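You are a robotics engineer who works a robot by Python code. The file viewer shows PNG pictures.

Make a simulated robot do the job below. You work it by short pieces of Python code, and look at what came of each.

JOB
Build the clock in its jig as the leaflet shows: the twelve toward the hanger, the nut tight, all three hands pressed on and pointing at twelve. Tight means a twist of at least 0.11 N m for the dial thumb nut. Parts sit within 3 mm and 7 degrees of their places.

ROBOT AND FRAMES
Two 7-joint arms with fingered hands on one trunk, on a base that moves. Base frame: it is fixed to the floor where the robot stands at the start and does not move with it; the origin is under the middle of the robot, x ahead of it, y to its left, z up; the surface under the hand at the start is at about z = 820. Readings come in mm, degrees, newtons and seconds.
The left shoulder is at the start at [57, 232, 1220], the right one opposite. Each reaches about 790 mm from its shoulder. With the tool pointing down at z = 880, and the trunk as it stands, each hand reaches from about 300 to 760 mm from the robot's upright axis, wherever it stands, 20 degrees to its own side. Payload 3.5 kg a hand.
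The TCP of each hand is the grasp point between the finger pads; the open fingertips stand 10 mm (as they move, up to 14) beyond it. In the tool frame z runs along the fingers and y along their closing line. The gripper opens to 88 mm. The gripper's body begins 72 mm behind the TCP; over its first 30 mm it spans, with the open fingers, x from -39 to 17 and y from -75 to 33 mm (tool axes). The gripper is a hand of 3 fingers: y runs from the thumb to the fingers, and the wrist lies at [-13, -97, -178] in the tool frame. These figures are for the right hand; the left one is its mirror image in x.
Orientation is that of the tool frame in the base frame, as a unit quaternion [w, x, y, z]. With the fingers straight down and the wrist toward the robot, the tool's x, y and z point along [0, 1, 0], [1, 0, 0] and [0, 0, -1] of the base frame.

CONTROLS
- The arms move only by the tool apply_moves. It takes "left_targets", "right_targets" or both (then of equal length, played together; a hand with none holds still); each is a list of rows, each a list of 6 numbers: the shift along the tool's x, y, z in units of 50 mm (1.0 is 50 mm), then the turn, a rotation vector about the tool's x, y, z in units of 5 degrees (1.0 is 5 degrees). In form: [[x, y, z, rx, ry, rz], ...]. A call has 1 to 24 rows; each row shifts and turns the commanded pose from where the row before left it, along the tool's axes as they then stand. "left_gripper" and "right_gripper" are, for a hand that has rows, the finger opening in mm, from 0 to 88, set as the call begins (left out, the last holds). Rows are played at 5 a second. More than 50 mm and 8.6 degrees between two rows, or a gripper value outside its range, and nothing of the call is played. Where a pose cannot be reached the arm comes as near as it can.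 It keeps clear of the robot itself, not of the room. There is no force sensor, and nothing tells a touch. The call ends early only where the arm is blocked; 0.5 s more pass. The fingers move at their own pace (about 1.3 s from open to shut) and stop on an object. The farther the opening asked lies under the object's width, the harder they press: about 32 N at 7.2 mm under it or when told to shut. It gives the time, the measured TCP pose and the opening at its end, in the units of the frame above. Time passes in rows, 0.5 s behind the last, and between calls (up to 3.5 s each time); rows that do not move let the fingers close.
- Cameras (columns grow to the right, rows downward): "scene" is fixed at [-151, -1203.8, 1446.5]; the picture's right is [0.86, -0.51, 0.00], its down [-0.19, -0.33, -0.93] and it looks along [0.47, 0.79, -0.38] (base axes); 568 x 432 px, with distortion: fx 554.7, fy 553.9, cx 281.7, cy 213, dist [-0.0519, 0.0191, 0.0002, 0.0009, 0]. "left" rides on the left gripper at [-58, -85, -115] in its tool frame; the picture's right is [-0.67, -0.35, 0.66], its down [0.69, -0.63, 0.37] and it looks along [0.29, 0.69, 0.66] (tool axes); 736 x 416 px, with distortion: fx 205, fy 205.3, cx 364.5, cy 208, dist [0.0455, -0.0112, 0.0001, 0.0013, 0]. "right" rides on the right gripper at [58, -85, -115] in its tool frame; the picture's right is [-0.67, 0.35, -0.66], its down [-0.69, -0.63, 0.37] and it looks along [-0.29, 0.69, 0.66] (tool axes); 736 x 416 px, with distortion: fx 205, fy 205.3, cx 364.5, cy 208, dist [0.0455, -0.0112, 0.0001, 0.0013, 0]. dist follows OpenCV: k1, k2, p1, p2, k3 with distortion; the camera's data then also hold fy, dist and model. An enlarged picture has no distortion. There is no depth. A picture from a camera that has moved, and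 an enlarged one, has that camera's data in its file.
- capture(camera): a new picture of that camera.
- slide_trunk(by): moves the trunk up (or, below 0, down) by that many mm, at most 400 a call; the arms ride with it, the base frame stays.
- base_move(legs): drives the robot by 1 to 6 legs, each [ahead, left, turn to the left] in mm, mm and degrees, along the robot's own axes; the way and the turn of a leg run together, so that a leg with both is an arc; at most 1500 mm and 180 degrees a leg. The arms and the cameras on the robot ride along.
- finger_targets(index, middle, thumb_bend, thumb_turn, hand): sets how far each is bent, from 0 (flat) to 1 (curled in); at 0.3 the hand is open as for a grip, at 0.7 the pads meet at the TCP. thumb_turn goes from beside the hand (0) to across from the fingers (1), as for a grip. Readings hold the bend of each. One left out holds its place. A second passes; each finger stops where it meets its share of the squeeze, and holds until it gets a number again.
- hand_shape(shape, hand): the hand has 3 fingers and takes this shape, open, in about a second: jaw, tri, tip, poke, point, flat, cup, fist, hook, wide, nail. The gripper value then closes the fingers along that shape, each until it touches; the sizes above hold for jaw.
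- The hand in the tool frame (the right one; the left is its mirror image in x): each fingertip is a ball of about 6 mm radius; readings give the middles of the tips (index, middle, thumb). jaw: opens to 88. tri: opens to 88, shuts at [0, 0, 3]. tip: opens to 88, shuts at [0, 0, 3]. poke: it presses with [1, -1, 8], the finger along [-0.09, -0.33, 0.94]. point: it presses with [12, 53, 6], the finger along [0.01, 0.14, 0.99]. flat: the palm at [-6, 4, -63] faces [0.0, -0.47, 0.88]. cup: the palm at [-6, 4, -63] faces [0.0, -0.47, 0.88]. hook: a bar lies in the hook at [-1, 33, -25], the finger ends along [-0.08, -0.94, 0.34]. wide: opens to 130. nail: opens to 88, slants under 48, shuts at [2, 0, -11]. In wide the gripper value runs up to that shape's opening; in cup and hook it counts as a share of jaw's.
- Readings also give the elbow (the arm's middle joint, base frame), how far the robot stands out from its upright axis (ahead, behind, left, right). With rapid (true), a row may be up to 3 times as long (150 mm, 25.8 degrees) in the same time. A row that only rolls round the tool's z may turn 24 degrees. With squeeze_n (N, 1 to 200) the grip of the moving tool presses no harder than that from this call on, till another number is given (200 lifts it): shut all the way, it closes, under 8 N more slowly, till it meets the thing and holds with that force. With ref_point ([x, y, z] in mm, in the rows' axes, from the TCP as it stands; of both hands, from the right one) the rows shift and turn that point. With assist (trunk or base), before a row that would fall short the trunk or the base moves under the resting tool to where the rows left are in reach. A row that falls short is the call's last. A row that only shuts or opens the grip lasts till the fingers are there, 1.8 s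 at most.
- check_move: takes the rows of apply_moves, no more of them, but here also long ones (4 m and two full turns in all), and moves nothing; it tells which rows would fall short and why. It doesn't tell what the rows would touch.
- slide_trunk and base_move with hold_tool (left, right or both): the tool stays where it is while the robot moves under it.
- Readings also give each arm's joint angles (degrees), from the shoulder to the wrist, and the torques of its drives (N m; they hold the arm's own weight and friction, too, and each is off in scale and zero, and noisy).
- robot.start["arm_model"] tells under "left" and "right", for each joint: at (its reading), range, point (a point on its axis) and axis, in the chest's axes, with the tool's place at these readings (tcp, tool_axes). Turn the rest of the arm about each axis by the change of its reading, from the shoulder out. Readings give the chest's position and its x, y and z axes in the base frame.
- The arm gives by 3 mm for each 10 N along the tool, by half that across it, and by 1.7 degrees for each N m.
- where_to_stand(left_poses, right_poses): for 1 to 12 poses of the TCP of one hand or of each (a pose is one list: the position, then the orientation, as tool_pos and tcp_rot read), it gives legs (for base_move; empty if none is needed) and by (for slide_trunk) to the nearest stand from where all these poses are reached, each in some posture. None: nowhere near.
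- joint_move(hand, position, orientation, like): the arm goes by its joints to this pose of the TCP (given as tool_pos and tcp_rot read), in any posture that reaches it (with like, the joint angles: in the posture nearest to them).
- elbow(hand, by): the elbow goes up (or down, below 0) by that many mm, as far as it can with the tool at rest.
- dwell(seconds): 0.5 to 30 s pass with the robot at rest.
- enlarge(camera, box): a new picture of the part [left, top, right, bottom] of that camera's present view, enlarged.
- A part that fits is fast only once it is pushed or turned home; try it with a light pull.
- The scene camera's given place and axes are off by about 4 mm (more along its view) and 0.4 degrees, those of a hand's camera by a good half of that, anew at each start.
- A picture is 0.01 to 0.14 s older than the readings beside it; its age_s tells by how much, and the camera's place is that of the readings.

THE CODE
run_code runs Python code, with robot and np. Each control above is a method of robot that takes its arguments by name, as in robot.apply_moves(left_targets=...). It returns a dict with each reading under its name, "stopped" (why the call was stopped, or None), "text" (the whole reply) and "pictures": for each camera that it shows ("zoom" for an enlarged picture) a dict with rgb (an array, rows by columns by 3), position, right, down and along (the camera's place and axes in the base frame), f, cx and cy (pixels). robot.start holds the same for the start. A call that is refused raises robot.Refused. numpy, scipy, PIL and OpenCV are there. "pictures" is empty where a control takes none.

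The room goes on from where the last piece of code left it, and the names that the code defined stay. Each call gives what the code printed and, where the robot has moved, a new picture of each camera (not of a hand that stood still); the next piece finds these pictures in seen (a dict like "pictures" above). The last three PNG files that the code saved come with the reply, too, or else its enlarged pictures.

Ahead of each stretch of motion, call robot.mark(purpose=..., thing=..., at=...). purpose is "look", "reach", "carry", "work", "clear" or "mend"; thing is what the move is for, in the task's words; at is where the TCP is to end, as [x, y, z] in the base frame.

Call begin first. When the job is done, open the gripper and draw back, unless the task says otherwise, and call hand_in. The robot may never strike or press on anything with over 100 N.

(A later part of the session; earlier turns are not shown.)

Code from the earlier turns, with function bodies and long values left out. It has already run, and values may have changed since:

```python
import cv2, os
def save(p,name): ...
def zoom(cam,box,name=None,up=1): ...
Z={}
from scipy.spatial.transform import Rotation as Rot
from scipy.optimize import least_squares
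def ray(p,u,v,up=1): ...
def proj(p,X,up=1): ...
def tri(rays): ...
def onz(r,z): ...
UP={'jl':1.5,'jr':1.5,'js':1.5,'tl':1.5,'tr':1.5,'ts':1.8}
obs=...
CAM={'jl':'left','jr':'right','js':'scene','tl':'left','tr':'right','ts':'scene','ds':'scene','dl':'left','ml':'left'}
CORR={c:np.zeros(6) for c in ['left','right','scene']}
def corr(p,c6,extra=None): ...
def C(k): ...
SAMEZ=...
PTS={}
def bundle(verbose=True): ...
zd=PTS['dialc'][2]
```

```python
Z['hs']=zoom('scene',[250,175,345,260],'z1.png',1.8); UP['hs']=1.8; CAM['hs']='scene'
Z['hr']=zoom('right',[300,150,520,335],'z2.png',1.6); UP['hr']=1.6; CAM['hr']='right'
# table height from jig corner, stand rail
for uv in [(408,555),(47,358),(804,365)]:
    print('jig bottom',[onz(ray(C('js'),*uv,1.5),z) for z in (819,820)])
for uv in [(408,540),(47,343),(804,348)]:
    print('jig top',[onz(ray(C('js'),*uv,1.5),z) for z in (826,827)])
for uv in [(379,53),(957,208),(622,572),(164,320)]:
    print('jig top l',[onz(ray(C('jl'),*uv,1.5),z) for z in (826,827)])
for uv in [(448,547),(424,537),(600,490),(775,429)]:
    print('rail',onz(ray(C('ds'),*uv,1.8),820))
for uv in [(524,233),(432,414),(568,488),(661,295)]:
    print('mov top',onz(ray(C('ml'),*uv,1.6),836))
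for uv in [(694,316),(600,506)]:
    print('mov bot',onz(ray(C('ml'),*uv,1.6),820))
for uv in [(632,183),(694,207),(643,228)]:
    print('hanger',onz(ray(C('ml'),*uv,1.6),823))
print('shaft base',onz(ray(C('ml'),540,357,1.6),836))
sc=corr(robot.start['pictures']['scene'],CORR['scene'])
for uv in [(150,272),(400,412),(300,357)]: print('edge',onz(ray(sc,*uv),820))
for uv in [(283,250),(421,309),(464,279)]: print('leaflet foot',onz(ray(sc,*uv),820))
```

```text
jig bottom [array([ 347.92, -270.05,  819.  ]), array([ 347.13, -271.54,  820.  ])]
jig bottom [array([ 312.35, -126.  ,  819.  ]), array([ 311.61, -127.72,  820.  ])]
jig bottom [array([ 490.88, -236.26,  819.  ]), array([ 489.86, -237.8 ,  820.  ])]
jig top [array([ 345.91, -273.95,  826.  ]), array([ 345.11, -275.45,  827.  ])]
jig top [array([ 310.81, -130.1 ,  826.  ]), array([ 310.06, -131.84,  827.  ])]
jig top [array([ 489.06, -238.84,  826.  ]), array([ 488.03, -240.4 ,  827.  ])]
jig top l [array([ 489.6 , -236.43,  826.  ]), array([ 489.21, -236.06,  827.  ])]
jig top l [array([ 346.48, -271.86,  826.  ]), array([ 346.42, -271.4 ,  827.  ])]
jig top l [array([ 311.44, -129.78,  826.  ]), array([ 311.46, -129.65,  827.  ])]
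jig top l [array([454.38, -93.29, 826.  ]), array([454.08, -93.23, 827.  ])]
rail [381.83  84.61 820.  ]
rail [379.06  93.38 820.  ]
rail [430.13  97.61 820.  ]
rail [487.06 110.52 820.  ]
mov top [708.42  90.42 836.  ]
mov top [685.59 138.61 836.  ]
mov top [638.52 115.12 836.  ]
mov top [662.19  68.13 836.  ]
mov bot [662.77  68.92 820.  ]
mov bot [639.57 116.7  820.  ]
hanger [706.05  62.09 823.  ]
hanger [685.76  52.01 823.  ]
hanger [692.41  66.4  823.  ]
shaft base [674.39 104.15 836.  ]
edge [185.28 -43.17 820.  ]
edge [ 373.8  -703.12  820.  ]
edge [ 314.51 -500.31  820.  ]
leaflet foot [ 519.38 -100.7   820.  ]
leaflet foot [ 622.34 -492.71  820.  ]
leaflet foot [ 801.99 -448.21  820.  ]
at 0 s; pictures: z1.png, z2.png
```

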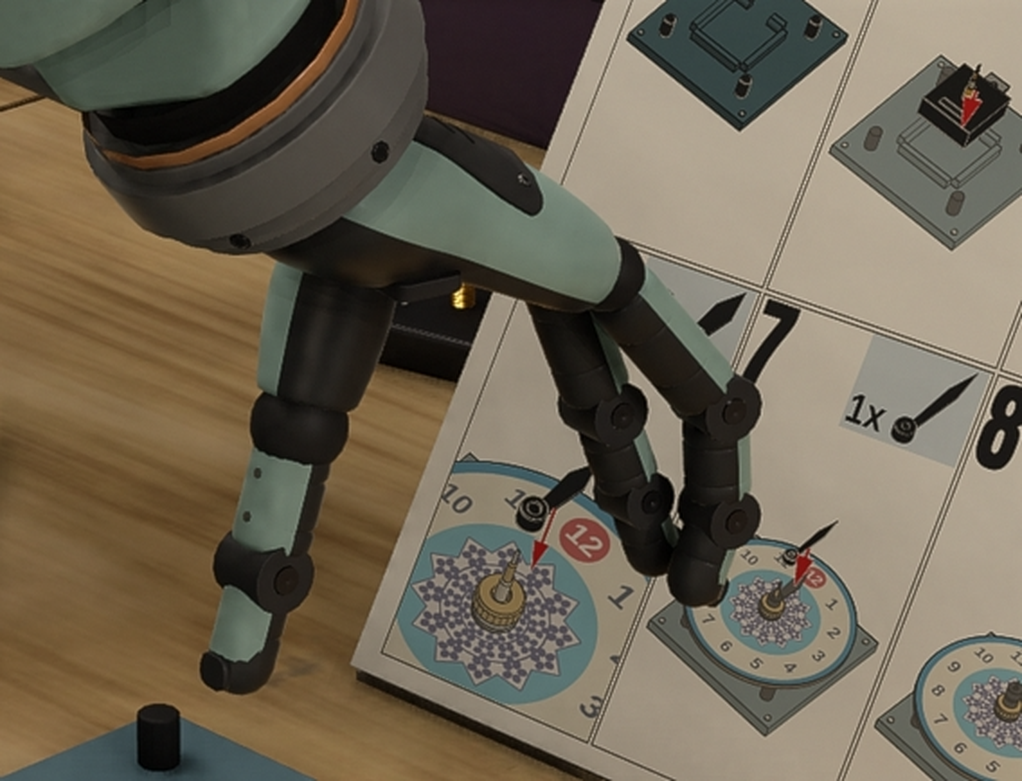

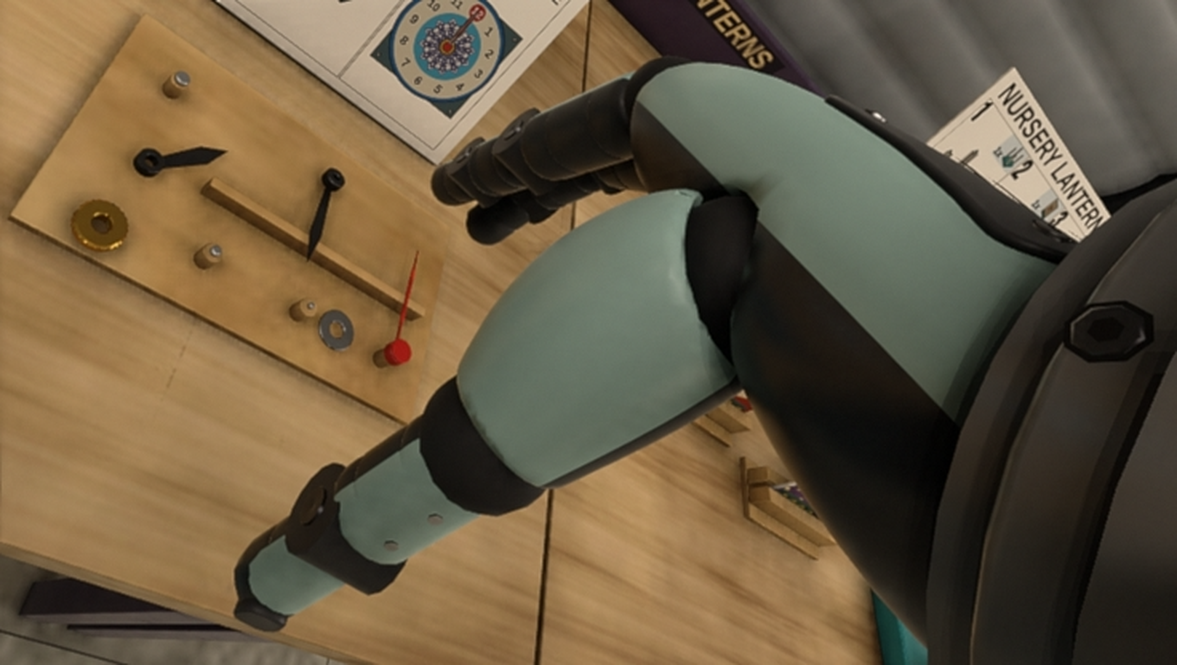

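```python
import time
def q2R(q): return Rot.from_quat([q[1],q[2],q[3],q[0]]).as_matrix()
def R2q(R): x,y,z,w=Rot.from_matrix(R).as_quat(); return [float(w),float(x),float(y),float(z)]
def Rz(a): return Rot.from_euler('z',a,degrees=True).as_matrix()
def Rx(a): return Rot.from_euler('x',a,degrees=True).as_matrix()
def Ry(a): return Rot.from_euler('y',a,degrees=True).as_matrix()
R0=np.array([[0,1,0],[1,0,0],[0,0,-1.]]).T
def Rdown(yaw): return Rz(yaw)@R0
S=robot.start
def meas(h,s=None):
    s=s or S
    return np.array(s[h+'_tool_pos'],float),q2R(s[h+'_tcp_rot'])
CMD={h:meas(h) for h in ['left','right']}
def rows_between(start,poses):
    p,R=start; rows=[]
    for p2,R2 in poses:
        rows.append([float(v) for v in np.r_[R.T@(np.array(p2)-p)/50, np.degrees(Rot.from_matrix(R.T@R2).as_rotvec())/5]])
        p,R=np.array(p2,float),R2
    return rows
def check(left=None,right=None):
    kw={}
    if left: kw['left_targets']=rows_between(CMD['left'],left)
    if right: kw['right_targets']=rows_between(CMD['right'],right)
    r=robot.check_move(**kw); return r['text']
for yaw in (-64,26):
    print('left',yaw,check(left=[([674,103,900],Rdown(yaw)),([674,103,836],Rdown(yaw)),([674,103,890],Rdown(yaw)),([480,20,900],Rdown(yaw+40)),([401,-182,890],Rdown(yaw+78)),([401,-182,843],Rdown(yaw+78))]))
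    print(robot.where_to_stand(left_poses=[[674,103,836]+R2q(Rdown(yaw)),[401,-182,843]+R2q(Rdown(yaw+78))])['text'])
for uv in [(100,208),(148,232),(148,250),(120,268),(0,292)]:
    print([onz(ray(sc,*uv),z) for z in (900,950,1000)])
```

```text
left -64 left hand would fall short: row 1, 2, 3 (row 1: the arm is stretched; short by 8.0 mm and 1.0 degrees; another posture of the arm reaches the last pose; with assist the robot looks for a place from which the rows are in reach)
left fingertips at the last pose, as now bent (base frame): [[448.0, -174.0, 843.0], [446.0, -160.0, 842.0], [351.0, -193.0, 844.0]]
legs: [[75.0, 0.0, 0.0], [0.0, 0.0, -15.0]]
by: -100.0
left 26 left hand would fall short: row 5, 6 (row 5: the arm would meet the robot's body; short by 205.0 mm and 35.0 degrees; no clear posture reaches the last pose from here; it does with the base 0.0 mm ahead and -100.0 to the left and the trunk moved by -150.0; with assist the robot looks for a place from which the rows are in reach)
left fingertips at the last pose, as now bent (base frame): [[393.0, -132.0, 843.0], [379.0, -134.0, 842.0], [412.0, -229.0, 844.0]]
legs: [[75.0, -150.0, 0.0]]
by: -100.0
[array([144.13, 226.77, 900.  ]), array([117.33,  95.52, 950.  ]), array([  90.53,  -35.72, 1000.  ])]
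[array([204.69,   8.05, 900.  ]), array([ 172.32, -103.08,  950.  ]), array([ 139.95, -214.21, 1000.  ])]
[array([172.69, -88.32, 900.  ]), array([ 143.26, -190.59,  950.  ]), array([ 113.83, -292.85, 1000.  ])]
[array([  93.74, -142.54,  900.  ]), array([  71.58, -239.81,  950.  ]), array([  49.41, -337.09, 1000.  ])]
[array([-137.84, -123.92,  900.  ]), array([-138.7 , -222.91,  950.  ]), array([-139.57, -321.9 , 1000.  ])]
at 0 s; pictures: scene
```

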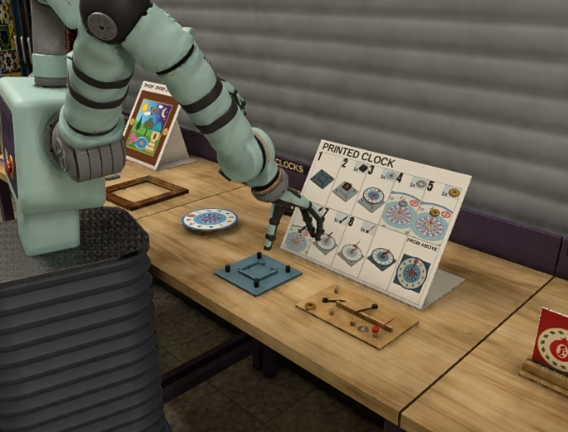

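```python
AM=robot.start['arm_model']
def chest(s=None):
    s=s or S
    return np.array(s['chest position'],float),np.array(s['chest axes'],float).T
def fk(h,q,ch=None):
    m=AM[h]; R=np.eye(3); t=np.zeros(3); pts=[]
    for i in range(7):
        a=np.array(m['axis'][i]); a/=np.linalg.norm(a); p=np.array(m['point'][i])
        pts.append(R@p+t)
        Ri=Rot.from_rotvec(a*np.radians(q[i]-m['at'][i])).as_matrix()
        t=t+R@(p-Ri@p); R=R@Ri
    cp,cR=ch or chest()
    return cp+cR@(R@np.array(m['tcp'])+t), cR@R@np.array(m['tool_axes']).T, np.array([cp+cR@p for p in pts])
for h in ['left','right']:
    p,R,pts=fk(h,S[h+'_joint angles']); print(h,p,'\n',pts)
def ik(h,p,R,q0,ch=None,w=0.02):
    lo,hi=np.array(AM[h]['range']).T
    def f(q):
        p2,R2,_=fk(h,q,ch)
        return np.r_[p2-p,np.degrees(Rot.from_matrix(R2.T@R).as_rotvec())*3,w*(q-q0)]
    s=least_squares(f,np.clip(q0,lo+2.1,hi-2.1),bounds=(lo+2,hi-2))
    return s.x,np.linalg.norm(s.fun[:6])
# two-handed dial carry
def dial_poses(c,yaw,lean=20,r=84):
    out={}
    for h,sg in (('left',1),('right',-1)):
        rad=Rz(yaw)@np.array([0,sg,0.])
        R=Rz(yaw)@Rx(-sg*lean)@R0
        out[h]=(np.array(c)+rad*r,R)
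    return out
for y0 in (40,55,70):
    seq=[dial_poses([424,141.5,900],y0),dial_poses([424,141.5,840],y0),dial_poses([424,141.5,890],y0),dial_poses([430,30,890],y0-38),dial_poses([420,-80,890],y0-76),dial_poses([401,-182,890],y0-115),dial_poses([401,-182,844],y0-115)]
    print(y0,check(left=[s['left'] for s in seq],right=[s['right'] for s in seq]))
print(dial_poses([0,0,0],0))
```

```text
left [ 404.22   -9.2  1156.  ] 
 [[  37.91  172.6  1192.15]
 [  57.6   231.17 1219.21]
 [ 131.85  256.63 1263.84]
 [ 313.64  288.54 1369.66]
 [ 328.58  193.76 1367.25]
 [ 307.06    3.58 1333.68]
 [ 340.23    3.57 1289.82]]
right [ 334.46 -430.4  1026.29] 
 [[  37.86 -173.4  1192.2 ]
 [  41.29 -240.7  1192.1 ]
 [  38.58 -293.76 1265.11]
 [  54.91 -432.49 1425.68]
 [ 123.61 -451.26 1361.41]
 [ 237.27 -443.17 1203.95]
 [ 270.48 -443.12 1160.02]]
40 left hand would fall short: row 1 (row 1: joint 4, 7 at its end (1 is at the shoulder); short by 140.0 mm and 18.0 degrees; another posture of the arm reaches the last pose; with assist the robot looks for a place from which the rows are in reach)
left fingertips at the last pose, as now bent (base frame): [[488.0, -207.0, 846.0], [501.0, -205.0, 840.0], [467.0, -111.0, 845.0]]
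right fingertips at the last pose, as now bent (base frame): [[337.0, -249.0, 845.0], [324.0, -253.0, 840.0], [306.0, -155.0, 845.0]]
55 left hand would fall short: row 1, 2, 3, 4 (row 1: joint 7 at its end (1 is at the shoulder); short by 189.0 mm and 34.0 degrees; another posture of the arm reaches the last pose; with assist the robot looks for a place from which the rows are in reach)
left fingertips at the last pose, as now bent (base frame): [[492.0, -184.0, 846.0], [504.0, -178.0, 840.0], [447.0, -95.0, 845.0]]
right fingertips at the last pose, as now bent (base frame): [[356.0, -263.0, 846.0], [346.0, -270.0, 840.0], [302.0, -180.0, 845.0]]
70 left hand would fall short: row 1, 2, 3, 4, 5, 6 (row 1: the arm would meet the robot's body; short by 191.0 mm and 43.0 degrees; another posture of the arm reaches the last pose; with assist the robot looks for a place from which the rows are in reach)
right hand would fall short: row 6 (row 6: joint 4 at its end (1 is at the shoulder); short by 17.0 mm and 6.0 degrees; another posture of the arm reaches the last pose; with assist the robot looks for a place from which the rows are in reach)
left fingertips at the last pose, as now bent (base frame): [[490.0, -160.0, 846.0], [500.0, -151.0, 840.0], [423.0, -86.0, 845.0]]
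right fingertips at the last pose, as now bent (base frame): [[379.0, -272.0, 846.0], [370.0, -281.0, 840.0], [305.0, -205.0, 845.0]]
{'left': (array([ 0., 84.,  0.]), array([[ 0.  ,  1.  ,  0.  ],
       [ 0.94,  0.  , -0.34],
       [-0.34,  0.  , -0.94]])), 'right': (array([  0., -84.,   0.]), array([[ 0.  ,  1.  ,  0.  ],
       [ 0.94,  0.  ,  0.34],
       [ 0.34,  0.  , -0.94]]))}
at 0 s; pictures: scene
```

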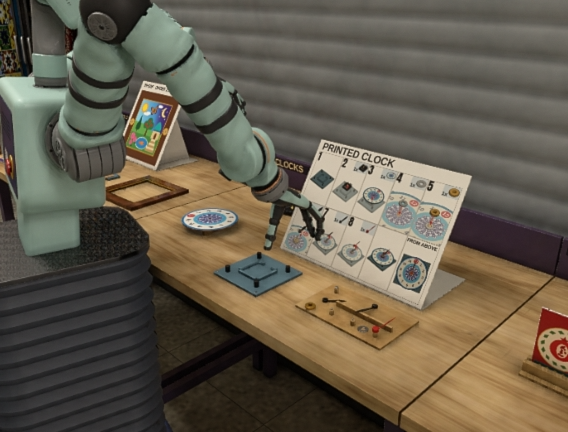

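```python
def dial_pose(h,c,yaw,delta=0,lean=20,r=84):
    sg=1 if h=='left' else -1
    rad=Rz(yaw)@np.array([0,sg,0.])
    return np.array(c)+rad*r, Rz(yaw)@Rx(-sg*lean)@Rz(delta)@R0
path=[([424,141.5,900],0),([424,141.5,840],0),([424,141.5,890],0),([430,60,890],-29),([425,-20,890],-58),([415,-100,890],-86),([401,-182,890],-115),([401,-182,844],-115)]
def short(t): return t.split('\n')[0][:170]
for y0 in (20,40,55,70,90):
    for d in (0,-30,-60,-90):
        print('L',y0,d,short(check(left=[dial_pose('left',c,y0+a,d) for c,a in path])))
    for d in (-30,0,30,60,90):
        print('R',y0,d,short(check(right=[([380,-150,950],Rdown(30))]+[dial_pose('right',c,y0+a,d) for c,a in path])))
```

```text
L 20 0 left hand would fall short: row 7, 8 (row 7: the arm is stretched; short by 35.0 mm and 8.0 degrees; the last pose is in reach with the trunk moved by -200.0 mm; with ass
L 20 -30 left hand would fall short: row 7, 8 (row 7: the arm is stretched; short by 92.0 mm and 21.0 degrees; the last pose is in reach with the trunk moved by -200.0 mm; with as
L 20 -60 left hand would fall short: row 6, 7, 8 (row 6: the arm is stretched; short by 23.0 mm and 6.0 degrees; no clear posture reaches the last pose from here; it does with the
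L 20 -90 left hand would fall short: row 6, 7, 8 (row 6: the arm is stretched; short by 69.0 mm and 17.0 degrees; no clear posture reaches the last pose from here; it does with th
R 20 -30 right hand would fall short: row 7, 8, 9 (row 7: the arm would meet the robot's body; short by 60.0 mm and 28.0 degrees; the last pose is in reach with the trunk moved by
R 20 0 right hand would fall short: row 8 (row 8: the arm would meet the robot's body; short by 11.0 mm and 7.0 degrees; another posture of the arm reaches the last pose; with a
R 20 30 every row is in reach
R 20 60 every row is in reach
R 20 90 right hand would fall short: row 8, 9 (row 8: joint 4 at its end (1 is at the shoulder); short by 38.0 mm and 24.0 degrees; another posture of the arm reaches the last po
L 40 0 left hand would fall short: row 1 (row 1: joint 4, 7 at its end (1 is at the shoulder); short by 137.0 mm and 19.0 degrees; another posture of the arm reaches the last po
L 40 -30 left hand would fall short: row 1, 2, 3, 4, 7, 8 (row 1: joint 4, 6 at its end (1 is at the shoulder); short by 140.0 mm and 9.0 degrees; the last pose is in reach with t
L 40 -60 left hand would fall short: row 1, 2, 3, 4, 7, 8 (row 1: joint 4 at its end (1 is at the shoulder); short by 152.0 mm and 13.0 degrees; the last pose is in reach with the
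L 40 -90 left hand would fall short: row 7, 8 (row 7: the arm is stretched; short by 117.0 mm and 29.0 degrees; no clear posture reaches the last pose from here; it does with the 
R 40 -30 right hand would fall short: row 8, 9 (row 8: the arm would meet the robot's body; short by 40.0 mm and 20.0 degrees; another posture of the arm reaches the last pose; wi
R 40 0 every row is in reach
R 40 30 right hand would fall short: row 8 (row 8: the arm would meet the robot's body; short by 29.0 mm and 15.0 degrees; another posture of the arm reaches the last pose; with 
R 40 60 right hand would fall short: row 8 (row 8: joint 4 at its end (1 is at the shoulder); short by 40.0 mm and 20.0 degrees; another posture of the arm reaches the last pose;
R 40 90 right hand would fall short: row 3, 8 (row 3: the arm is stretched; short by 58.0 mm and 0.0 degrees; another posture of the arm reaches the last pose; with assist the ro
L 55 0 left hand would fall short: row 1, 2, 3, 4, 5 (row 1: joint 7 at its end (1 is at the shoulder); short by 187.0 mm and 33.0 degrees; another posture of the arm reaches th
L 55 -30 left hand would fall short: row 1, 2, 3 (row 1: joint 4, 7 at its end (1 is at the shoulder); short by 152.0 mm and 15.0 degrees; another posture of the arm reaches the l
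L 55 -60 left hand would fall short: row 1, 2, 3, 4, 7, 8 (row 1: joint 4 at its end (1 is at the shoulder); short by 171.0 mm and 11.0 degrees; the last pose is in reach with the
L 55 -90 left hand would fall short: row 1, 2, 3, 4, 7, 8 (row 1: joint 4 at its end (1 is at the shoulder); short by 162.0 mm and 20.0 degrees; the last pose is in reach with the
R 55 -30 right hand would fall short: row 7 (row 7: joint 6, 7 at its end (1 is at the shoulder); short by 6.0 mm and 2.0 degrees; another posture of the arm reaches the last pose
R 55 0 every row is in reach
R 55 30 right hand would fall short: row 8 (row 8: joint 4 at its end (1 is at the shoulder); short by 38.0 mm and 16.0 degrees; another posture of the arm reaches the last pose;
R 55 60 right hand would fall short: row 2, 3, 4, 8 (row 2: the arm is stretched; short by 7.0 mm and 2.0 degrees; another posture of the arm reaches the last pose; with assist t
R 55 90 right hand would fall short: row 2, 3, 4, 5 (row 2: the arm is stretched; short by 33.0 mm and 14.0 degrees; another posture of the arm reaches the last pose; with assist
L 70 0 left hand would fall short: row 1, 2, 3, 4, 5, 6, 7 (row 1: joint 7 at its end (1 is at the shoulder); short by 194.0 mm and 44.0 degrees; another posture of the arm reac
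L 70 -30 left hand would fall short: row 1, 2, 3, 4 (row 1: joint 7 at its end (1 is at the shoulder); short by 180.0 mm and 25.0 degrees; another posture of the arm reaches the l
L 70 -60 left hand would fall short: row 1, 2, 3, 4 (row 1: joint 4, 7 at its end (1 is at the shoulder); short by 153.0 mm and 11.0 degrees; another posture of the arm reaches th
L 70 -90 left hand would fall short: row 1, 2, 3, 4, 5, 7, 8 (row 1: joint 4, 6 at its end (1 is at the shoulder); short by 159.0 mm and 14.0 degrees; the last pose is in reach wi
R 70 -30 right hand would fall short: row 8 (row 8: joint 6, 7 at its end (1 is at the shoulder); short by 23.0 mm and 8.0 degrees; another posture of the arm reaches the last pos
R 70 0 right hand would fall short: row 8 (row 8: joint 4 at its end (1 is at the shoulder); short by 16.0 mm and 6.0 degrees; another posture of the arm reaches the last pose; 
R 70 30 right hand would fall short: row 2, 3, 4, 8 (row 2: the arm is stretched; short by 7.0 mm and 2.0 degrees; another posture of the arm reaches the last pose; with assist t
R 70 60 right hand would fall short: row 2, 3, 4, 5 (row 2: the arm is stretched; short by 39.0 mm and 13.0 degrees; another posture of the arm reaches the last pose; with assist
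R 70 90 right hand would fall short: row 2, 3, 4, 5 (row 2: the arm is stretched; short by 63.0 mm and 28.0 degrees; another posture of the arm reaches the last pose; with assist
L 90 0 left hand would fall short: row 1, 2, 3, 4, 5, 6, 7, 8 (row 1: the arm would meet the robot's body; short by 176.0 mm and 53.0 degrees; another posture of the arm reaches
L 90 -30 left hand would fall short: row 1, 2, 3, 4, 5, 6, 7, 8 (row 1: joint 7 at its end (1 is at the shoulder); short by 185.0 mm and 38.0 degrees; another posture of the arm r
L 90 -60 left hand would fall short: row 1, 2, 3, 4, 5 (row 1: joint 7 at its end (1 is at the shoulder); short by 168.0 mm and 20.0 degrees; another posture of the arm reaches th
L 90 -90 left hand would fall short: row 1, 2, 3, 4 (row 1: joint 4, 7 at its end (1 is at the shoulder); short by 131.0 mm and 9.0 degrees; another posture of the arm reaches the
R 90 -30 every row is in reach
R 90 0 right hand would fall short: row 2, 3, 4 (row 2: the arm is stretched; short by 15.0 mm and 3.0 degrees; another posture of the arm reaches the last pose; with assist the
R 90 30 right hand would fall short: row 2, 3, 4, 5 (row 2: the arm is stretched; short by 49.0 mm and 14.0 degrees; another posture of the arm reaches the last pose; with assist
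R 90 60 right hand would fall short: row 2, 3, 4, 5 (row 2: the arm is stretched; short by 75.0 mm and 28.0 degrees; another posture of the arm reaches the last pose; with assist
R 90 90 right hand would fall short: row 2, 3, 4, 5, 6 (row 2: the arm is stretched; short by 96.0 mm and 45.0 degrees; another posture of the arm reaches the last pose; with ass
at 0 s; pictures: scene
```

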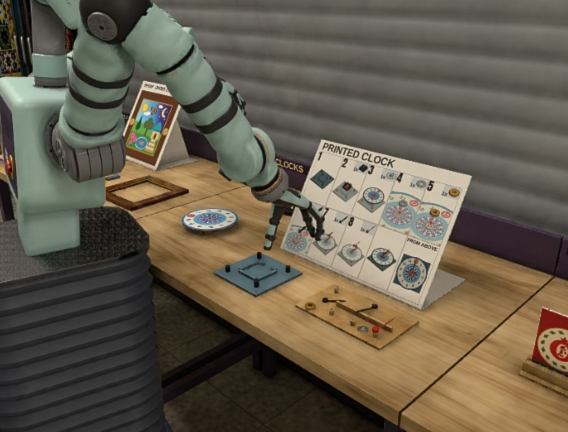

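```python
rng=np.random.default_rng(0)
def chain(h):
    m=AM[h]; return np.array([np.array(a)/np.linalg.norm(a) for a in m['axis']]),np.array(m['point']),np.array(m['at']),np.array(m['tcp']),np.array(m['tool_axes']).T
CH={h:chain(h) for h in ['left','right']}
def rod(a,t):
    K=np.array([[0,-a[2],a[1]],[a[2],0,-a[0]],[-a[1],a[0],0]]); return np.eye(3)+np.sin(t)*K+(1-np.cos(t))*K@K
def fkj(h,q,ch=None):
    ax,pt,at,tcp,TR=CH[h]; cp,cR=ch or chest(); R=cR.copy(); t=cp.copy(); P=[];A=[]
    for i in range(7):
        P.append(R@pt[i]+t); A.append(R@ax[i])
        Ri=rod(ax[i],np.radians(q[i]-at[i])); t=t+R@(pt[i]-Ri@pt[i]); R=R@Ri
    p=R@tcp+t; P=np.array(P);A=np.array(A)
    J=np.vstack([np.cross(A,p-P).T*np.pi/180,A.T*3])
    return p,R@TR,P,J
def ik2(h,p,R,q0,ch=None,it=60,center=0.0):
    lo,hi=np.array(AM[h]['range']).T; q=np.array(q0,float); mid=(lo+hi)/2; hw=(hi-lo)/2
    for k in range(it):
        p2,R2,P,J=fkj(h,q,ch)
        e=np.r_[p-p2,np.degrees(Rot.from_matrix(R@R2.T).as_rotvec())*3]
        Ji=J.T@np.linalg.inv(J@J.T+0.05*np.eye(6))
        dq=Ji@e
        if center and k<it-5:
            g=-center*((q-mid)/hw)**7*10; dq+=(np.eye(7)-Ji@J)@g
        m=np.abs(dq).max()
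        if m>15: dq*=15/m
        q=np.clip(q+dq,lo+2,hi-2)
        if not center and np.linalg.norm(e)<0.05: break
    return q,np.linalg.norm(e),P
def postures(h,p,R,n=60,ch=None):
    lo,hi=np.array(AM[h]['range']).T; out=[]
    for i in range(n):
        q,e,P=ik2(h,np.array(p,float),R,rng.uniform(lo,hi),ch,center=0.5)
        if e<1 and not any(np.abs(q-o[0]).max()<25 for o in out): out.append((q,P))
    return out
np.set_printoptions(precision=0)
for nm,(p,R) in [('dial start',dial_pose('left',[424,141.5,840],50)),('dial end',dial_pose('left',[401,-182,844],-65)),('mov',(np.array([674,103,900.]),Rdown(-64))),('mov end',(np.array([401,-182,843.]),Rdown(14)))]:
    print(nm)
    for q,P in postures('left',p,R): print('  ',q,'elbow',P[3],'wrist',P[5])
np.set_printoptions(precision=2)
```

```text
dial start
   [  -4.   17.  -27.  133.   14. -113.  119.] elbow [ 17. 314. 900.] wrist [ 242.  168. 1003.]
   [  -5.   13.  -25.  133.  120.  111. -137.] elbow [  9. 299. 897.] wrist [ 242.  168. 1003.]
   [  72.   54. -110.  135.   58. -116. -151.] elbow [ 296.  413. 1143.] wrist [ 242.  168. 1003.]
   [  24.   49.  -58.  134.  133.  128. -100.] elbow [153. 441. 994.] wrist [ 242.  168. 1003.]
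   [-12.  -7. -16. 132.  -2. -96.  88.] elbow [-25. 197. 899.] wrist [ 242.  168. 1003.]
   [  12.   39.  -44.  134.   35. -125.  154.] elbow [ 99. 412. 950.] wrist [ 242.  168. 1003.]
   [ 59.  56. -96. 135. 152. 122. -63.] elbow [ 262.  436. 1104.] wrist [ 242.  168. 1003.]
dial end
   [  66.    6.  -58.   52. -112.   61.  147.] elbow [ 316.  186. 1054.] wrist [ 502.  -28. 1007.]
   [ 56.  -5. -29.  51.  78. -79.  -0.] elbow [ 280.  154. 1014.] wrist [ 502.  -28. 1007.]
   [ 102.    0. -137.   52. -140.  -34.  -59.] elbow [ 339.  121. 1191.] wrist [ 502.  -28. 1007.]
   [  97.    4. -126.   52.   -0.   31.  117.] elbow [ 346.  141. 1178.] wrist [ 502.  -28. 1007.]
   [ 67.   6. -62.  52. 103. -59.  -0.] elbow [ 319.  187. 1059.] wrist [ 502.  -28. 1007.]
   [ 81.  10. -89.  52. -71.  42. 148.] elbow [ 343.  186. 1114.] wrist [ 502.  -28. 1007.]
   [  92.    8. -113.   52.  -28.   32.  132.] elbow [ 349.  161. 1159.] wrist [ 502.  -28. 1007.]
mov
mov end
   [ 103.  -15. -110.   64. -136.   86.  -79.] elbow [ 295.   46. 1180.] wrist [ 304. -193. 1021.]
   [ 112.  -19. -120.   64.  103.  -74.  149.] elbow [ 277.   23. 1209.] wrist [ 304. -193. 1021.]
   [  53.  -20.  -58.   64.   35. -120.  127.] elbow [ 226.   83. 1003.] wrist [ 304. -193. 1021.]
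   [  53.  -19.  -59.   64.  134.  121. -135.] elbow [ 229.   84. 1005.] wrist [ 304. -193. 1021.]
at 0 s; pictures: none, as the robot has not moved
```

```python
def shifted(poses,bx,by,bth,dz):
    Ri=Rz(-bth)
    return [(Ri@(np.array(p,float)-[bx,by,dz]),Ri@R) for p,R in poses]
movseq=[([674,103,900],Rdown(-64)),([674,103,836],Rdown(-64)),([660,100,890],Rdown(-64)),([480,20,900],Rdown(-25)),([401,-182,890],Rdown(14)),([401,-182,843],Rdown(14)),([401,-182,900],Rdown(14))]
import re
def brief(t):
    out=[]
    for l in t.split('\n'):
        if 'every row' in l: out.append('OK')
        m=re.match(r'(\w+) hand would fall short: (row [\d, ]+) \(row \d+: ([^;]+); short by ([\d.]+) mm',l)
        if m: out.append('%s %s %s %s'%(m[1][0],m[2],m[3].replace(' (1 is at the shoulder)',''),m[4]))
    return ' | '.join(out)
t0=time.time()
for base in [(31,-126,0,-50),(31,-126,13.7,-50),(0,-130,0,-100),(0,-130,0,0),(-40,-130,0,0),(-40,-130,0,80),(20,-200,0,-100),(0,-100,-12,-50)]:
    print(base,'mov',brief(check(left=shifted(movseq,*base))))
    for y0 in (35,50):
        for d in (0,-30):
            L=[([500,0,920],Rdown(-20))]+[dial_pose('left',c,y0+a,d) for c,a in path]
            print('    L',y0,d,brief(check(left=shifted(L,*base))))
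print(time.time()-t0)
```

```text
(31, -126, 0, -50) mov OK
    L 35 0 l row 2, 4 joint 4 at its end 54.0
    L 35 -30 OK
    L 50 0 l row 2, 3, 4, 5 joint 4 at its end 104.0
    L 50 -30 l row 2, 3, 4, 5 joint 4 at its end 98.0
(31, -126, 13.7, -50) mov l row 1, 2, 3 the arm is stretched 24.0
    L 35 0 OK
    L 35 -30 l row 9 the arm is stretched 44.0
    L 50 0 OK
    L 50 -30 OK
(0, -130, 0, -100) mov l row 2 the arm is stretched 53.0
    L 35 0 OK
    L 35 -30 OK
    L 50 0 l row 2, 3, 4, 5 joint 4 at its end 69.0
    L 50 -30 l row 2, 3, 4, 5 joint 4 at its end 61.0
(0, -130, 0, 0) mov l row 1, 2, 3 the arm is stretched 14.0
    L 35 0 OK
    L 35 -30 OK
    L 50 0 OK
    L 50 -30 OK
(-40, -130, 0, 0) mov l row 1, 2, 3 the arm is stretched 52.0
    L 35 0 OK
    L 35 -30 l row 8, 9 the arm is stretched 29.0
    L 50 0 OK
    L 50 -30 OK
(-40, -130, 0, 80) mov l row 1, 2, 3, 4 the arm is stretched 73.0
    L 35 0 l row 9 the arm is stretched 43.0
    L 35 -30 l row 8, 9 the arm is stretched 69.0
    L 50 0 OK
    L 50 -30 l row 8, 9 the arm is stretched 10.0
(20, -200, 0, -100) mov OK
    L 35 0 OK
    L 35 -30 OK
    L 50 0 l row 8, 9 joint 1, 2 at its end 101.0
    L 50 -30 OK
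(0, -100, -12, -50) mov OK
    L 35 0 l row 2, 3, 4, 5 joint 4 at its end 104.0
    L 35 -30 OK
    L 50 0 l row 2, 3, 4, 5, 6 joint 4 at its end 126.0
    L 50 -30 l row 2, 3, 4, 5 joint 4 at its end 122.0
30.05156683921814
at 0 s; pictures: scene
```

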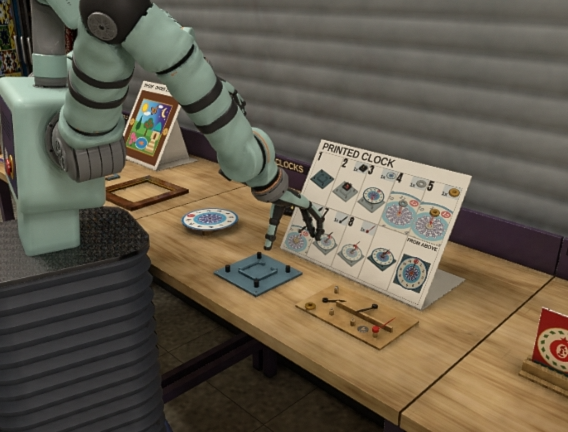

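```python
for base in [(31,-126,0,0),(31,-126,0,-30),(31,-126,0,-60),(40,-165,0,-30),(40,-165,0,-60),(35,-145,5,-50)]:
    print(base,'mov',brief(check(left=shifted(movseq,*base))))
    for y0 in (35,45,55):
        L=movseq+[([420,60,920],Rdown(20))]+[dial_pose('left',c,y0+a) for c,a in path]
        Rr=[([370,-330,980],Rdown(10))]*7+[([420,-150,930],Rdown(30))]+[dial_pose('right',c,y0+a) for c,a in path]
        print('    ',y0,brief(check(left=shifted(L,*base),right=shifted(Rr,*base))))
    print('   nut',brief(check(right=shifted([([401,-182,900],Rdown(40))]+[([401,-182,853],Rdown(a)) for a in (60,90,120,90,60,30,0,-30,-60,-90)],*base))))
ls=corr(robot.start['pictures']['left'],CORR['left']); rs=corr(robot.start['pictures']['right'],CORR['right'])
print('leaflet top left',tri([ray(sc,320,139),ray(ls,362,128)]))
print('leaflet top right',tri([ray(sc,472,176),ray(rs,467,87)]))
```

```text
(31, -126, 0, 0) mov OK
     35 r row 1, 2, 3, 4, 5, 6, 7, 8, 9, 10, 11, 12, 13, 14, 15, 16 joint 2, 4 at its end 120.0
     45 l row 9 joint 4 at its end 70.0 | r row 1, 2, 3, 4, 5, 6, 7, 8, 9, 10, 11, 12, 13, 14, 15, 16 joint 2, 4 at its end 120.0
     55 l row 9, 10, 11, 12 joint 4 at its end 81.0 | r row 1, 2, 3, 4, 5, 6, 7, 8, 9, 10, 11, 12, 13, 14, 15, 16 joint 2, 4 at its end 120.0
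   nut r row 10, 11 the arm would meet the robot's body 0.0
(31, -126, 0, -30) mov OK
     35 l row 9, 10, 11 joint 4, 7 at its end 113.0 | r row 1, 2, 3, 4, 5, 6, 7, 8, 9, 10, 11, 12, 13, 14, 15, 16 joint 2, 4 at its end 127.0
     45 l row 9, 10, 11, 12 joint 4, 7 at its end 117.0 | r row 1, 2, 3, 4, 5, 6, 7, 8, 9, 10, 11, 12, 13, 14, 15, 16 joint 2, 4 at its end 127.0
     55 l row 9, 10, 11, 12, 13 joint 4 at its end 118.0 | r row 1, 2, 3, 4, 5, 6, 7, 8, 9, 10, 11, 12, 13, 14, 15, 16 joint 2, 4 at its end 127.0
   nut r row 1, 2, 3, 4, 5, 6, 7, 8, 9, 10, 11 joint 1, 2 at its end 99.0
(31, -126, 0, -60) mov OK
     35 l row 9, 10, 11, 12 joint 4 at its end 143.0 | r row 1, 2, 3, 4, 5, 6, 7, 8, 9, 10, 11, 12, 13, 14, 15, 16 joint 2, 4 at its end 134.0
     45 l row 9, 10, 11, 12 joint 4 at its end 140.0 | r row 1, 2, 3, 4, 5, 6, 7, 8, 9, 10, 11, 12, 13, 14, 15, 16 joint 2, 4 at its end 134.0
     55 l row 9, 10, 11, 12, 13 joint 4 at its end 133.0 | r row 1, 2, 3, 4, 5, 6, 7, 8, 9, 10, 11, 12, 13, 14, 15, 16 joint 2, 4 at its end 134.0
   nut r row 1, 2, 3, 4, 5, 6, 7, 8, 9, 10, 11 joint 1, 2 at its end 80.0
(40, -165, 0, -30) mov l row 7 the arm would meet the robot's body 9.0
     35 l row 7, 8, 9 the arm would meet the robot's body 9.0 | r row 1, 2, 3, 4, 5, 6, 7, 8, 9, 10, 11, 12, 13, 14, 15, 16 joint 2, 4 at its end 178.0
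     45 l row 7, 8, 9, 10, 11, 12 the arm would meet the robot's body 9.0 | r row 1, 2, 3, 4, 5, 6, 7, 8, 9, 10, 11, 12, 13, 14, 15, 16 joint 2, 4 at its end 178.0
     55 l row 7, 8, 9, 10, 11, 12 the arm would meet the robot's body 9.0 | r row 1, 2, 3, 4, 5, 6, 7, 8, 9, 10, 11, 12, 13, 14, 15, 16 joint 2, 4 at its end 178.0
   nut r row 1, 2, 3, 4, 5, 6, 7, 8, 9, 10, 11 joint 1, 2 at its end 135.0
(40, -165, 0, -60) mov l row 6, 7 the arm would meet the robot's body 38.0
     35 l row 6, 7, 9, 10, 11, 12 the arm would meet the robot's body 38.0 | r row 1, 2, 3, 4, 5, 6, 7, 8, 9, 10, 11, 12, 13, 14, 15, 16 joint 2, 4 at its end 179.0
     45 l row 6, 7, 9, 10, 11, 12 the arm would meet the robot's body 38.0 | r row 1, 2, 3, 4, 5, 6, 7, 8, 9, 10, 11, 12, 13, 14, 15, 16 joint 2, 4 at its end 179.0
     55 l row 6, 7, 9, 10, 11, 12, 13 the arm would meet the robot's body 38.0 | r row 1, 2, 3, 4, 5, 6, 7, 8, 9, 10, 11, 12, 13, 14, 15, 16 joint 2, 4 at its end 179.0
   nut r row 1, 2, 3, 4, 5, 6, 7, 8, 9, 10, 11 joint 2, 4 at its end 268.0
(35, -145, 5, -50) mov l row 2 the arm is stretched 10.0
     35 l row 2 the arm is stretched 10.0 | r row 1, 2, 3, 4, 5, 6, 7, 8, 9, 10, 11, 12, 13, 14, 15, 16 joint 2, 4 at its end 146.0
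     45 l row 2, 9, 10, 11 the arm is stretched 10.0 | r row 1, 2, 3, 4, 5, 6, 7, 8, 9, 10, 11, 12, 13, 14, 15, 16 joint 2, 4 at its end 146.0
     55 l row 2, 9, 10, 11, 12 the arm is stretched 10.0 | r row 1, 2, 3, 4, 5, 6, 7, 8, 9, 10, 11, 12, 13, 14, 15, 16 joint 2, 4 at its end 146.0
   nut r row 1, 2, 3, 4, 5, 6, 7, 8, 9, 10, 11 joint 1, 2 at its end 77.0
leaflet top left (array([ 655.15,  -58.31, 1086.67]), array([1.07, 1.07]))
leaflet top right (array([ 760.95, -463.37, 1083.82]), array([0.31, 0.31]))
at 0 s; pictures: scene
```

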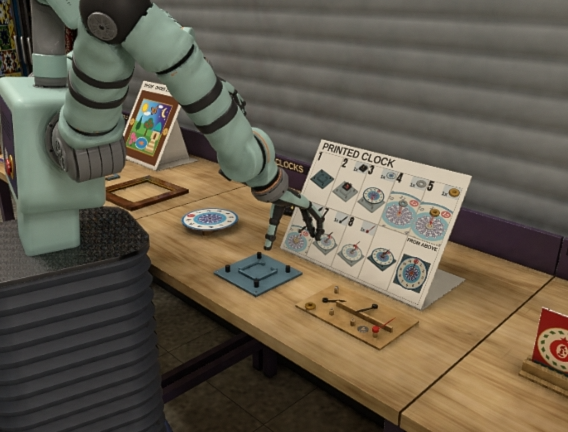

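```python
def chest_at(bx,by,bth,dz):
    cp,cR=chest(robot.start); return Rz(bth)@cp+[bx,by,dz],Rz(bth)@cR
def swivel(h,P):
    s,e,w=P[1],P[3],P[5]; n=(w-s)/np.linalg.norm(w-s); d=np.array([0,0,-1.]); d-=n*(d@n); d/=np.linalg.norm(d)
    o=np.cross(n,d)*(1 if h=='left' else -1); v=e-s
    return np.degrees(np.arctan2(v@o,v@d))
def wrap(a): return (a+180)%360-180
def ik_sw(h,p,R,sw,q0,ch):
    q=np.array(q0,float)
    for k in range(40):
        p2,R2,P,J=fkj(h,q,ch); s0=swivel(h,P)
        e=np.r_[p-p2,np.degrees(Rot.from_matrix(R@R2.T).as_rotvec())*3,wrap(sw-s0)*2]
        if np.linalg.norm(e)<0.2: break
        js=np.zeros(7)
        for i in range(4):
            ax=J[3:,i]/3; P2=P.copy()
            for j in range(i+1,7): P2[j]=P[j]+np.cross(ax,P[j]-P[i])*np.pi/180*0.1
            js[i]=wrap(swivel(h,P2)-s0)/0.1*2
        Jf=np.vstack([J,js]); dq=Jf.T@np.linalg.solve(Jf@Jf.T+0.02*np.eye(7),e)
        m=np.abs(dq).max()
        if m>20: dq*=20/m
        q+=dq; q[3]=np.clip(q[3],5,170)
    return q,np.linalg.norm(e),P
def margin(h,q):
    lo,hi=np.array(AM[h]['range']).T; m=np.minimum(q-lo,hi-q); return m.min(),int(m.argmin())+1
np.set_printoptions(precision=0)
def table(h,seq,ch,sws=(30,60,90)):
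    for br,qs in (('+',[50,30,-70,100,100,80,-60]),('-',[50,30,-70,100,20,-80,100])):
        for sw in sws:
            q=np.array(qs,float); s=''
            for i,(p,R) in enumerate(seq):
                q,e,P=ik_sw(h,np.array(p,float),R,sw,q,ch)
                if i==0: q=wrap(q); q1=q.copy()
                s+=' %4d/%d'%margin(h,q) if e<1 else '   --- '
            print(h,br,sw,s,q1,q)
for base in [(0,0,0,0),(0,-60,0,0)]:
    ch=chest_at(*base); print(base)
    for y0 in (45,):
        for h in ('left','right'):
            table(h,[dial_pose(h,c,y0+a) for c,a in path[1:]],ch)
np.set_printoptions(precision=2)
```

```text
(0, 0, 0, 0)
left + 30    10/4    3/4   10/5  -14/5  -34/5  -55/7  -59/7 [   1.   29.  -31.  133.  130.  112. -127.] [  62.   -6.  -32.   42.  221.   78. -232.]
left + 60     9/4    2/4   -1/5  -28/5  -56/5  -83/5  -88/5 [  19.   50.  -52.  134.  139.  118. -102.] [  69.    2.  -58.   43.  252.   64. -224.]
left + 90     8/4    1/4   -9/5  -33/5  -72/5 -117/5 -122/5 [ 50.  60. -86. 135. 151. 115. -71.] [  79.    5.  -83.   43.  287.   51. -224.]
left - 30    10/4    3/4   12/4   27/4   35/2   18/2   16/2 [   1.   29.  -31.  133.   23. -112.  126.] [ 62.  -6. -32.  42.  85. -78.  -8.]
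left - 60     9/4    2/4   11/4   26/4   50/4   28/2   24/2 [  19.   50.  -52.  134.   38. -118.  157.] [ 69.   2. -58.  43. 107. -64.  -9.]
left - 90    -3/7    0/7  -44/7  -84/7 -135/7 -196/7 -205/7 [  50.   60.  -86.  135.   48. -115. -175.] [  79.    5.  -83.   43.  133.  -51. -377.]
right + 30     8/5    5/5  -19/7  -44/5  -76/5   ---  -105/5 [  44.    7.  -34.   76. -155.   75.  163.] [   6.   30.  -44.  136. -270.  157.  228.]
right + 60    -5/7   -3/7   -2/5  -32/5  -61/5   ---    ---  [  56.   19.  -58.   76. -133.   57. -178.] [  29.   47.  -66.  137. -267.  180. -122.]
right + 90    11/7   13/7    4/5  -23/5  -41/5  -55/5  -51/5 [  73.   25.  -84.   77. -113.   35. -161.] [  60.   51.  -98.  137. -215.  150.  -60.]
right - 30    29/2   30/2   33/4   14/4    4/4   ---   -11/7 [ 44.   7. -34.  76.  67. -75.  25.] [   6.   30.  -43.  136.   46. -157.  184.]
right - 60    42/2   44/2   32/4   13/4    2/7   ---    ---  [ 56.  19. -58.  76.  77. -57.  33.] [  29.   47.  -66.  137.   93. -180.  238.]
right - 90    48/2   52/2   31/4   12/4  -20/7  -81/7  -70/7 [ 73.  26. -84.  77.  85. -35.  37.] [  60.   51.  -98.  137.   87. -150.  243.]
(0, -60, 0, 0)
left + 30     9/4    2/4    0/5  -21/5  -37/5  -57/7  -60/7 [  -8.   27.  -15.  134.  142.  100. -134.] [  54.    2.  -31.   57.  218.   86. -233.]
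left + 60     9/4    2/4  -10/5  -36/5  -59/5  -81/5  -84/5 [   4.   51.  -33.  135.  148.  103. -107.] [  63.   13.  -56.   58.  249.   68. -222.]
left + 90     8/4    0/4  -15/5  -40/5  -77/5 -115/5 -118/5 [ 30.  70. -66. 136. 155. 101. -77.] [  76.   18.  -82.   58.  282.   50. -221.]
left - 30     9/4    2/4   11/4   25/4   40/2   26/2   25/2 [  -8.   27.  -15.  134.   24. -100.  108.] [ 54.   2. -31.  57.  88. -85.  -3.]
left - 60     9/4    2/4   10/4   25/4   45/4   38/2   35/2 [   4.   51.  -33.  135.   32. -103.  137.] [ 63.  13. -56.  58. 106. -68.  -5.]
left - 90     7/7    1/4    9/4   24/4   45/4   37/5   35/5 [  30.   70.  -66.  136.   37. -101.  165.] [ 76.  18. -82.  58. 129. -50. -14.]
right + 30     4/7    2/7  -26/7  -52/5  -89/5   ---    ---  [  50.   -1.  -37.   65. -155.   70.  168.] [  16.   25.  -55.  131. -301.  190.  204.]
right + 60    -2/7    0/7   -7/5  -37/5  -71/5   ---    ---  [  62.   10.  -61.   66. -133.   54. -174.] [  41.   39.  -76.  132. -275.  196. -126.]
right + 90    12/7   15/7    2/5  -23/5  -39/5  -51/5  -43/5 [  76.   15.  -85.   66. -111.   35. -159.] [  69.   36. -102.  131. -208.  154.  -53.]
right - 30    22/2   23/2   35/2   18/4    9/4   ---    ---  [ 50.  -1. -37.  65.  63. -70.  26.] [  15.   25.  -55.  131.   57. -168.  202.]
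right - 60    33/2   35/2   38/4   18/4  -19/7   ---    ---  [ 62.  10. -61.  66.  75. -54.  34.] [  41.   38.  -76.  132.  113. -192.  263.]
right - 90    37/2   41/2   37/4   15/7  -35/7 -100/7  -85/7 [ 76.  15. -85.  66.  87. -35.  38.] [  69.   36. -102.  131.  103. -154.  257.]
at 0 s; pictures: none, as the robot has not moved
```

```python
from scipy.interpolate import CubicSpline, PchipInterpolator
from scipy.spatial.transform import Slerp
def smooth(start,wps,v=180,w=36,n=None,nmin=2):
    P=np.array([start[0]]+[np.array(p,float) for p,R in wps]); Rs=[start[1]]+[R for p,R in wps]
    T=[0]
    for i in range(len(P)-1):
        a=np.degrees(np.linalg.norm(Rot.from_matrix(Rs[i].T@Rs[i+1]).as_rotvec()))
        T.append(T[-1]+max(np.linalg.norm(P[i+1]-P[i])/v,a/w,1e-3))
    T=np.array(T)
    if n is None: n=max(nmin,int(np.ceil(T[-1]*5+1.6)))
    # trapezoid timing
    vel=np.minimum(1,np.minimum((np.arange(n)+0.8)/2.0,(n-np.arange(n)-0.3)/2.2)); s=np.cumsum(vel)/vel.sum()*T[-1]
    s=np.clip(s,0,T[-1])
    sp=PchipInterpolator(T,P) if len(P)>2 else (lambda t: P[0]+(P[1]-P[0])*t/T[-1])
    sl=Slerp(T,Rot.from_matrix(np.array(Rs)))
    return [(sp(t),sl(t).as_matrix()) for t in s]
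def upd(r):
    global S
    S=r
    for h in ('left','right'): CMD[h]=meas(h)
    return r
def rep(hs=('left','right')):
    for h in hs:
        p,R=meas(h); print(h,p,'yaw %.1f'%np.degrees(np.arctan2(R[1,1],R[0,1])),'z-axis',np.round(R[:,2],3).tolist(),'w',S[h+'_gripper_width'],'q',S[h+'_joint angles'],'\n   tips',S[h+'_fingertips'],S[h+'_bend'])
    print('t',S['t'],'stopped',S['stopped'],'chest',S['chest position'])
def play(left=None,right=None,**kw):
    a={}
    if left is not None: a['left']=rows_between(meas('left'),left)
    if right is not None: a['right']=rows_between(meas('right'),right)
    n=max(len(v) for v in a.values())
    for h in a: a[h]+=[[0.]*6]*(n-len(a[h]))
    for i in range(0,n,24):
        r=upd(robot.apply_moves(**{h+'_targets':a[h][i:i+24] for h in a},**kw))
        if r['stopped']: print('STOPPED',r['stopped']); break
    return r
def go(h,wps,v=180,w=36,n=None,**kw):
    if 'grip' in kw: kw[h+'_gripper']=kw.pop('grip')
    return play(**{h:smooth(meas(h),wps,v,w,n)},**kw)
for lean in (0,3,5):
    Lm=Rx(lean)  # wrist toward tool -x
    f=lambda yaw: Rz(yaw)@Lm@R0
    print(lean,f(-64)@np.array([13,-97,-178]),brief(check(left=[([540,70,1040],f(-32)),([674,103,890],f(-64)),([674,103,836],f(-64)),([660,100,890],f(-64)),([480,20,900],f(-25)),([401,-182,890],f(14)),([401,-182,843],f(14)),([401,-182,900],f(14))])))
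```

```text
0 [-30.84  92.88 178.  ] l row 2, 3, 4 the arm is stretched 11.0
3 [-39.23  88.79 178.44] l row 2, 3 the arm is stretched 4.0
5 [-44.83  86.06 178.46] l row 3 the arm is stretched 40.0
at 0 s; pictures: scene
```

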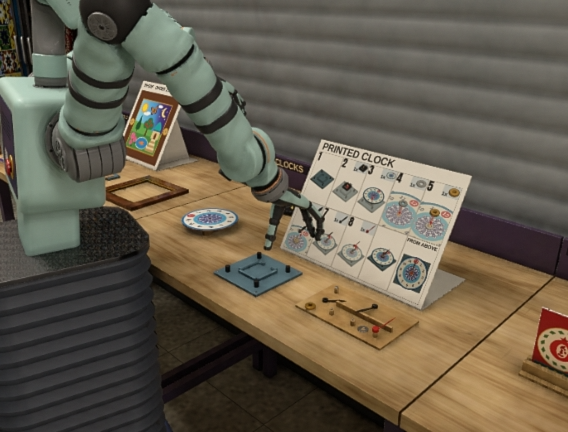

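```python
def mseq(ex=0):
    f=Rdown
    return [([540,70,1040],f(-32)),([674+ex,103,890],f(-64)),([674+ex,103,836],f(-64)),([660,100,890],f(-64)),([480,20,900],f(-25)),([401,-182-ex,890],f(14)),([401,-182-ex,843],f(14)),([401,-182,900],f(14))]
for base in [(0,0,0,-60),(0,0,0,-100),(0,0,0,-140),(14,-58,0,0),(14,-58,0,-40),(14,-58,0,-80),(0,0,-6,0),(0,0,-6,-40),(0,0,-10,0),(10,-40,-5,0)]:
    ch=chest_at(*base)
    q,e,P=ik_sw('left',np.array([674,103,836.]),Rdown(-64),70,[70,20,-60,40,90,-60,20],ch)
    q2,e2,P=ik_sw('left',np.array([401,-182,843.]),Rdown(14),70,[70,0,-60,60,60,-100,120],ch)
    print(base,[brief(check(left=shifted(mseq(ex),*base))) for ex in (0,15)],'q4 %.0f e %.0f; jig q2 %.0f'%(q[3],e,q2[1]))
```

```text
(0, 0, 0, -60) ['l row 3 the arm is stretched 36.0', 'l row 2, 3, 4 the arm is stretched 15.0'] q4 11 e 214; jig q2 -10
(0, 0, 0, -100) ['OK', 'l row 2, 3 the arm is stretched 10.0'] q4 11 e 2; jig q2 -9
(0, 0, 0, -140) ['OK', 'l row 2, 3 the arm is stretched 10.0'] q4 22 e 0; jig q2 -8
(14, -58, 0, 0) ['l row 3 the arm is stretched 27.0', 'l row 2, 3 the arm is stretched 9.0'] q4 5 e 177; jig q2 -1
(14, -58, 0, -40) ['OK', 'l row 2, 3 the arm is stretched 4.0'] q4 11 e 0; jig q2 0
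(14, -58, 0, -80) ['OK', 'l row 3 the arm is stretched 18.0'] q4 31 e 0; jig q2 1
(0, 0, -6, 0) ['OK', 'l row 3 the arm is stretched 53.0'] q4 11 e 2; jig q2 -6
(0, 0, -6, -40) ['OK', 'l row 3 the arm is stretched 9.0'] q4 31 e 0; jig q2 -4
(0, 0, -10, 0) ['OK', 'OK'] q4 34 e 0; jig q2 -1
(10, -40, -5, 0) ['OK', 'l row 3 the arm is stretched 24.0'] q4 24 e 0; jig q2 1
at 0 s; pictures: scene
```

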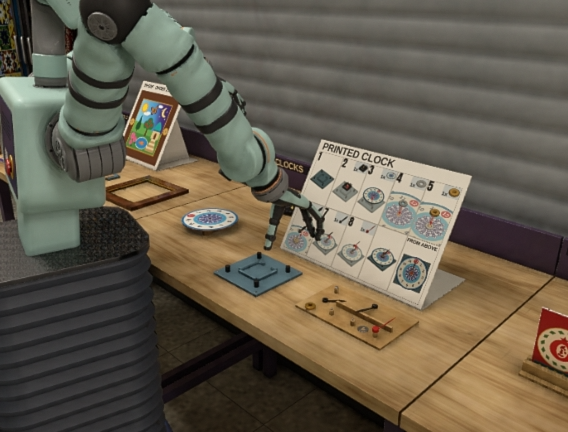

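```python
robot.mark(purpose='reach',thing='clock movement',at=[674,103,834])
upd(robot.slide_trunk(by=-120)); rep()
wp=[([540,70,975],Rdown(-32)),([672,103,885],Rdown(-64))]
t=check(left=wp+[([674,103,833],Rdown(-64))]); print(t)
if 'every row' in t:
    go('left',wp,grip=76); rep(['left'])
```

```text
left [ 404.4  -10.2 1036.4] yaw 0.1 z-axis [0.006, 0.003, -1.0] w 87.4 q [149.0, 46.1, -95.3, 123.6, 118.8, -88.8, 134.0] 
   tips [[-5.3, 49.1, 2.2], [8.7, 49.8, 2.7], [0.0, -49.8, 0.7]] [0.3, 0.3, 0.3, 0.97]
right [ 341.7 -431.9  882.7] yaw 0.0 z-axis [-0.061, 0.001, -0.998] w 87.8 q [27.4, 147.3, -56.4, 138.8, 43.5, -1.6, 81.7] 
   tips [[5.2, 49.0, 2.6], [-8.9, 50.2, 3.2], [-1.3, -49.5, 0.5]] [0.3, 0.3, 0.3, 0.97]
t 2.0 stopped None chest [45.6, -0.8, 1068.1]
every row is in reach
left fingertips at the last pose, as now bent (base frame): [[690.0, 57.0, 829.0], [703.0, 62.0, 828.0], [651.0, 148.0, 830.0]]
left [669.6 102.4 882.7] yaw -64.2 z-axis [-0.003, -0.003, -1.0] w 76.1 q [93.7, 46.2, -70.8, 62.8, 127.5, -66.6, -15.7] 
   tips [[-5.0, 44.0, 2.6], [9.5, 43.6, 2.7], [-0.6, -45.4, 2.3]] [0.35, 0.35, 0.36, 0.98]
t 5.4 stopped None chest [47.3, -0.1, 1067.6]
at 5 s; pictures: scene, right, left
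```

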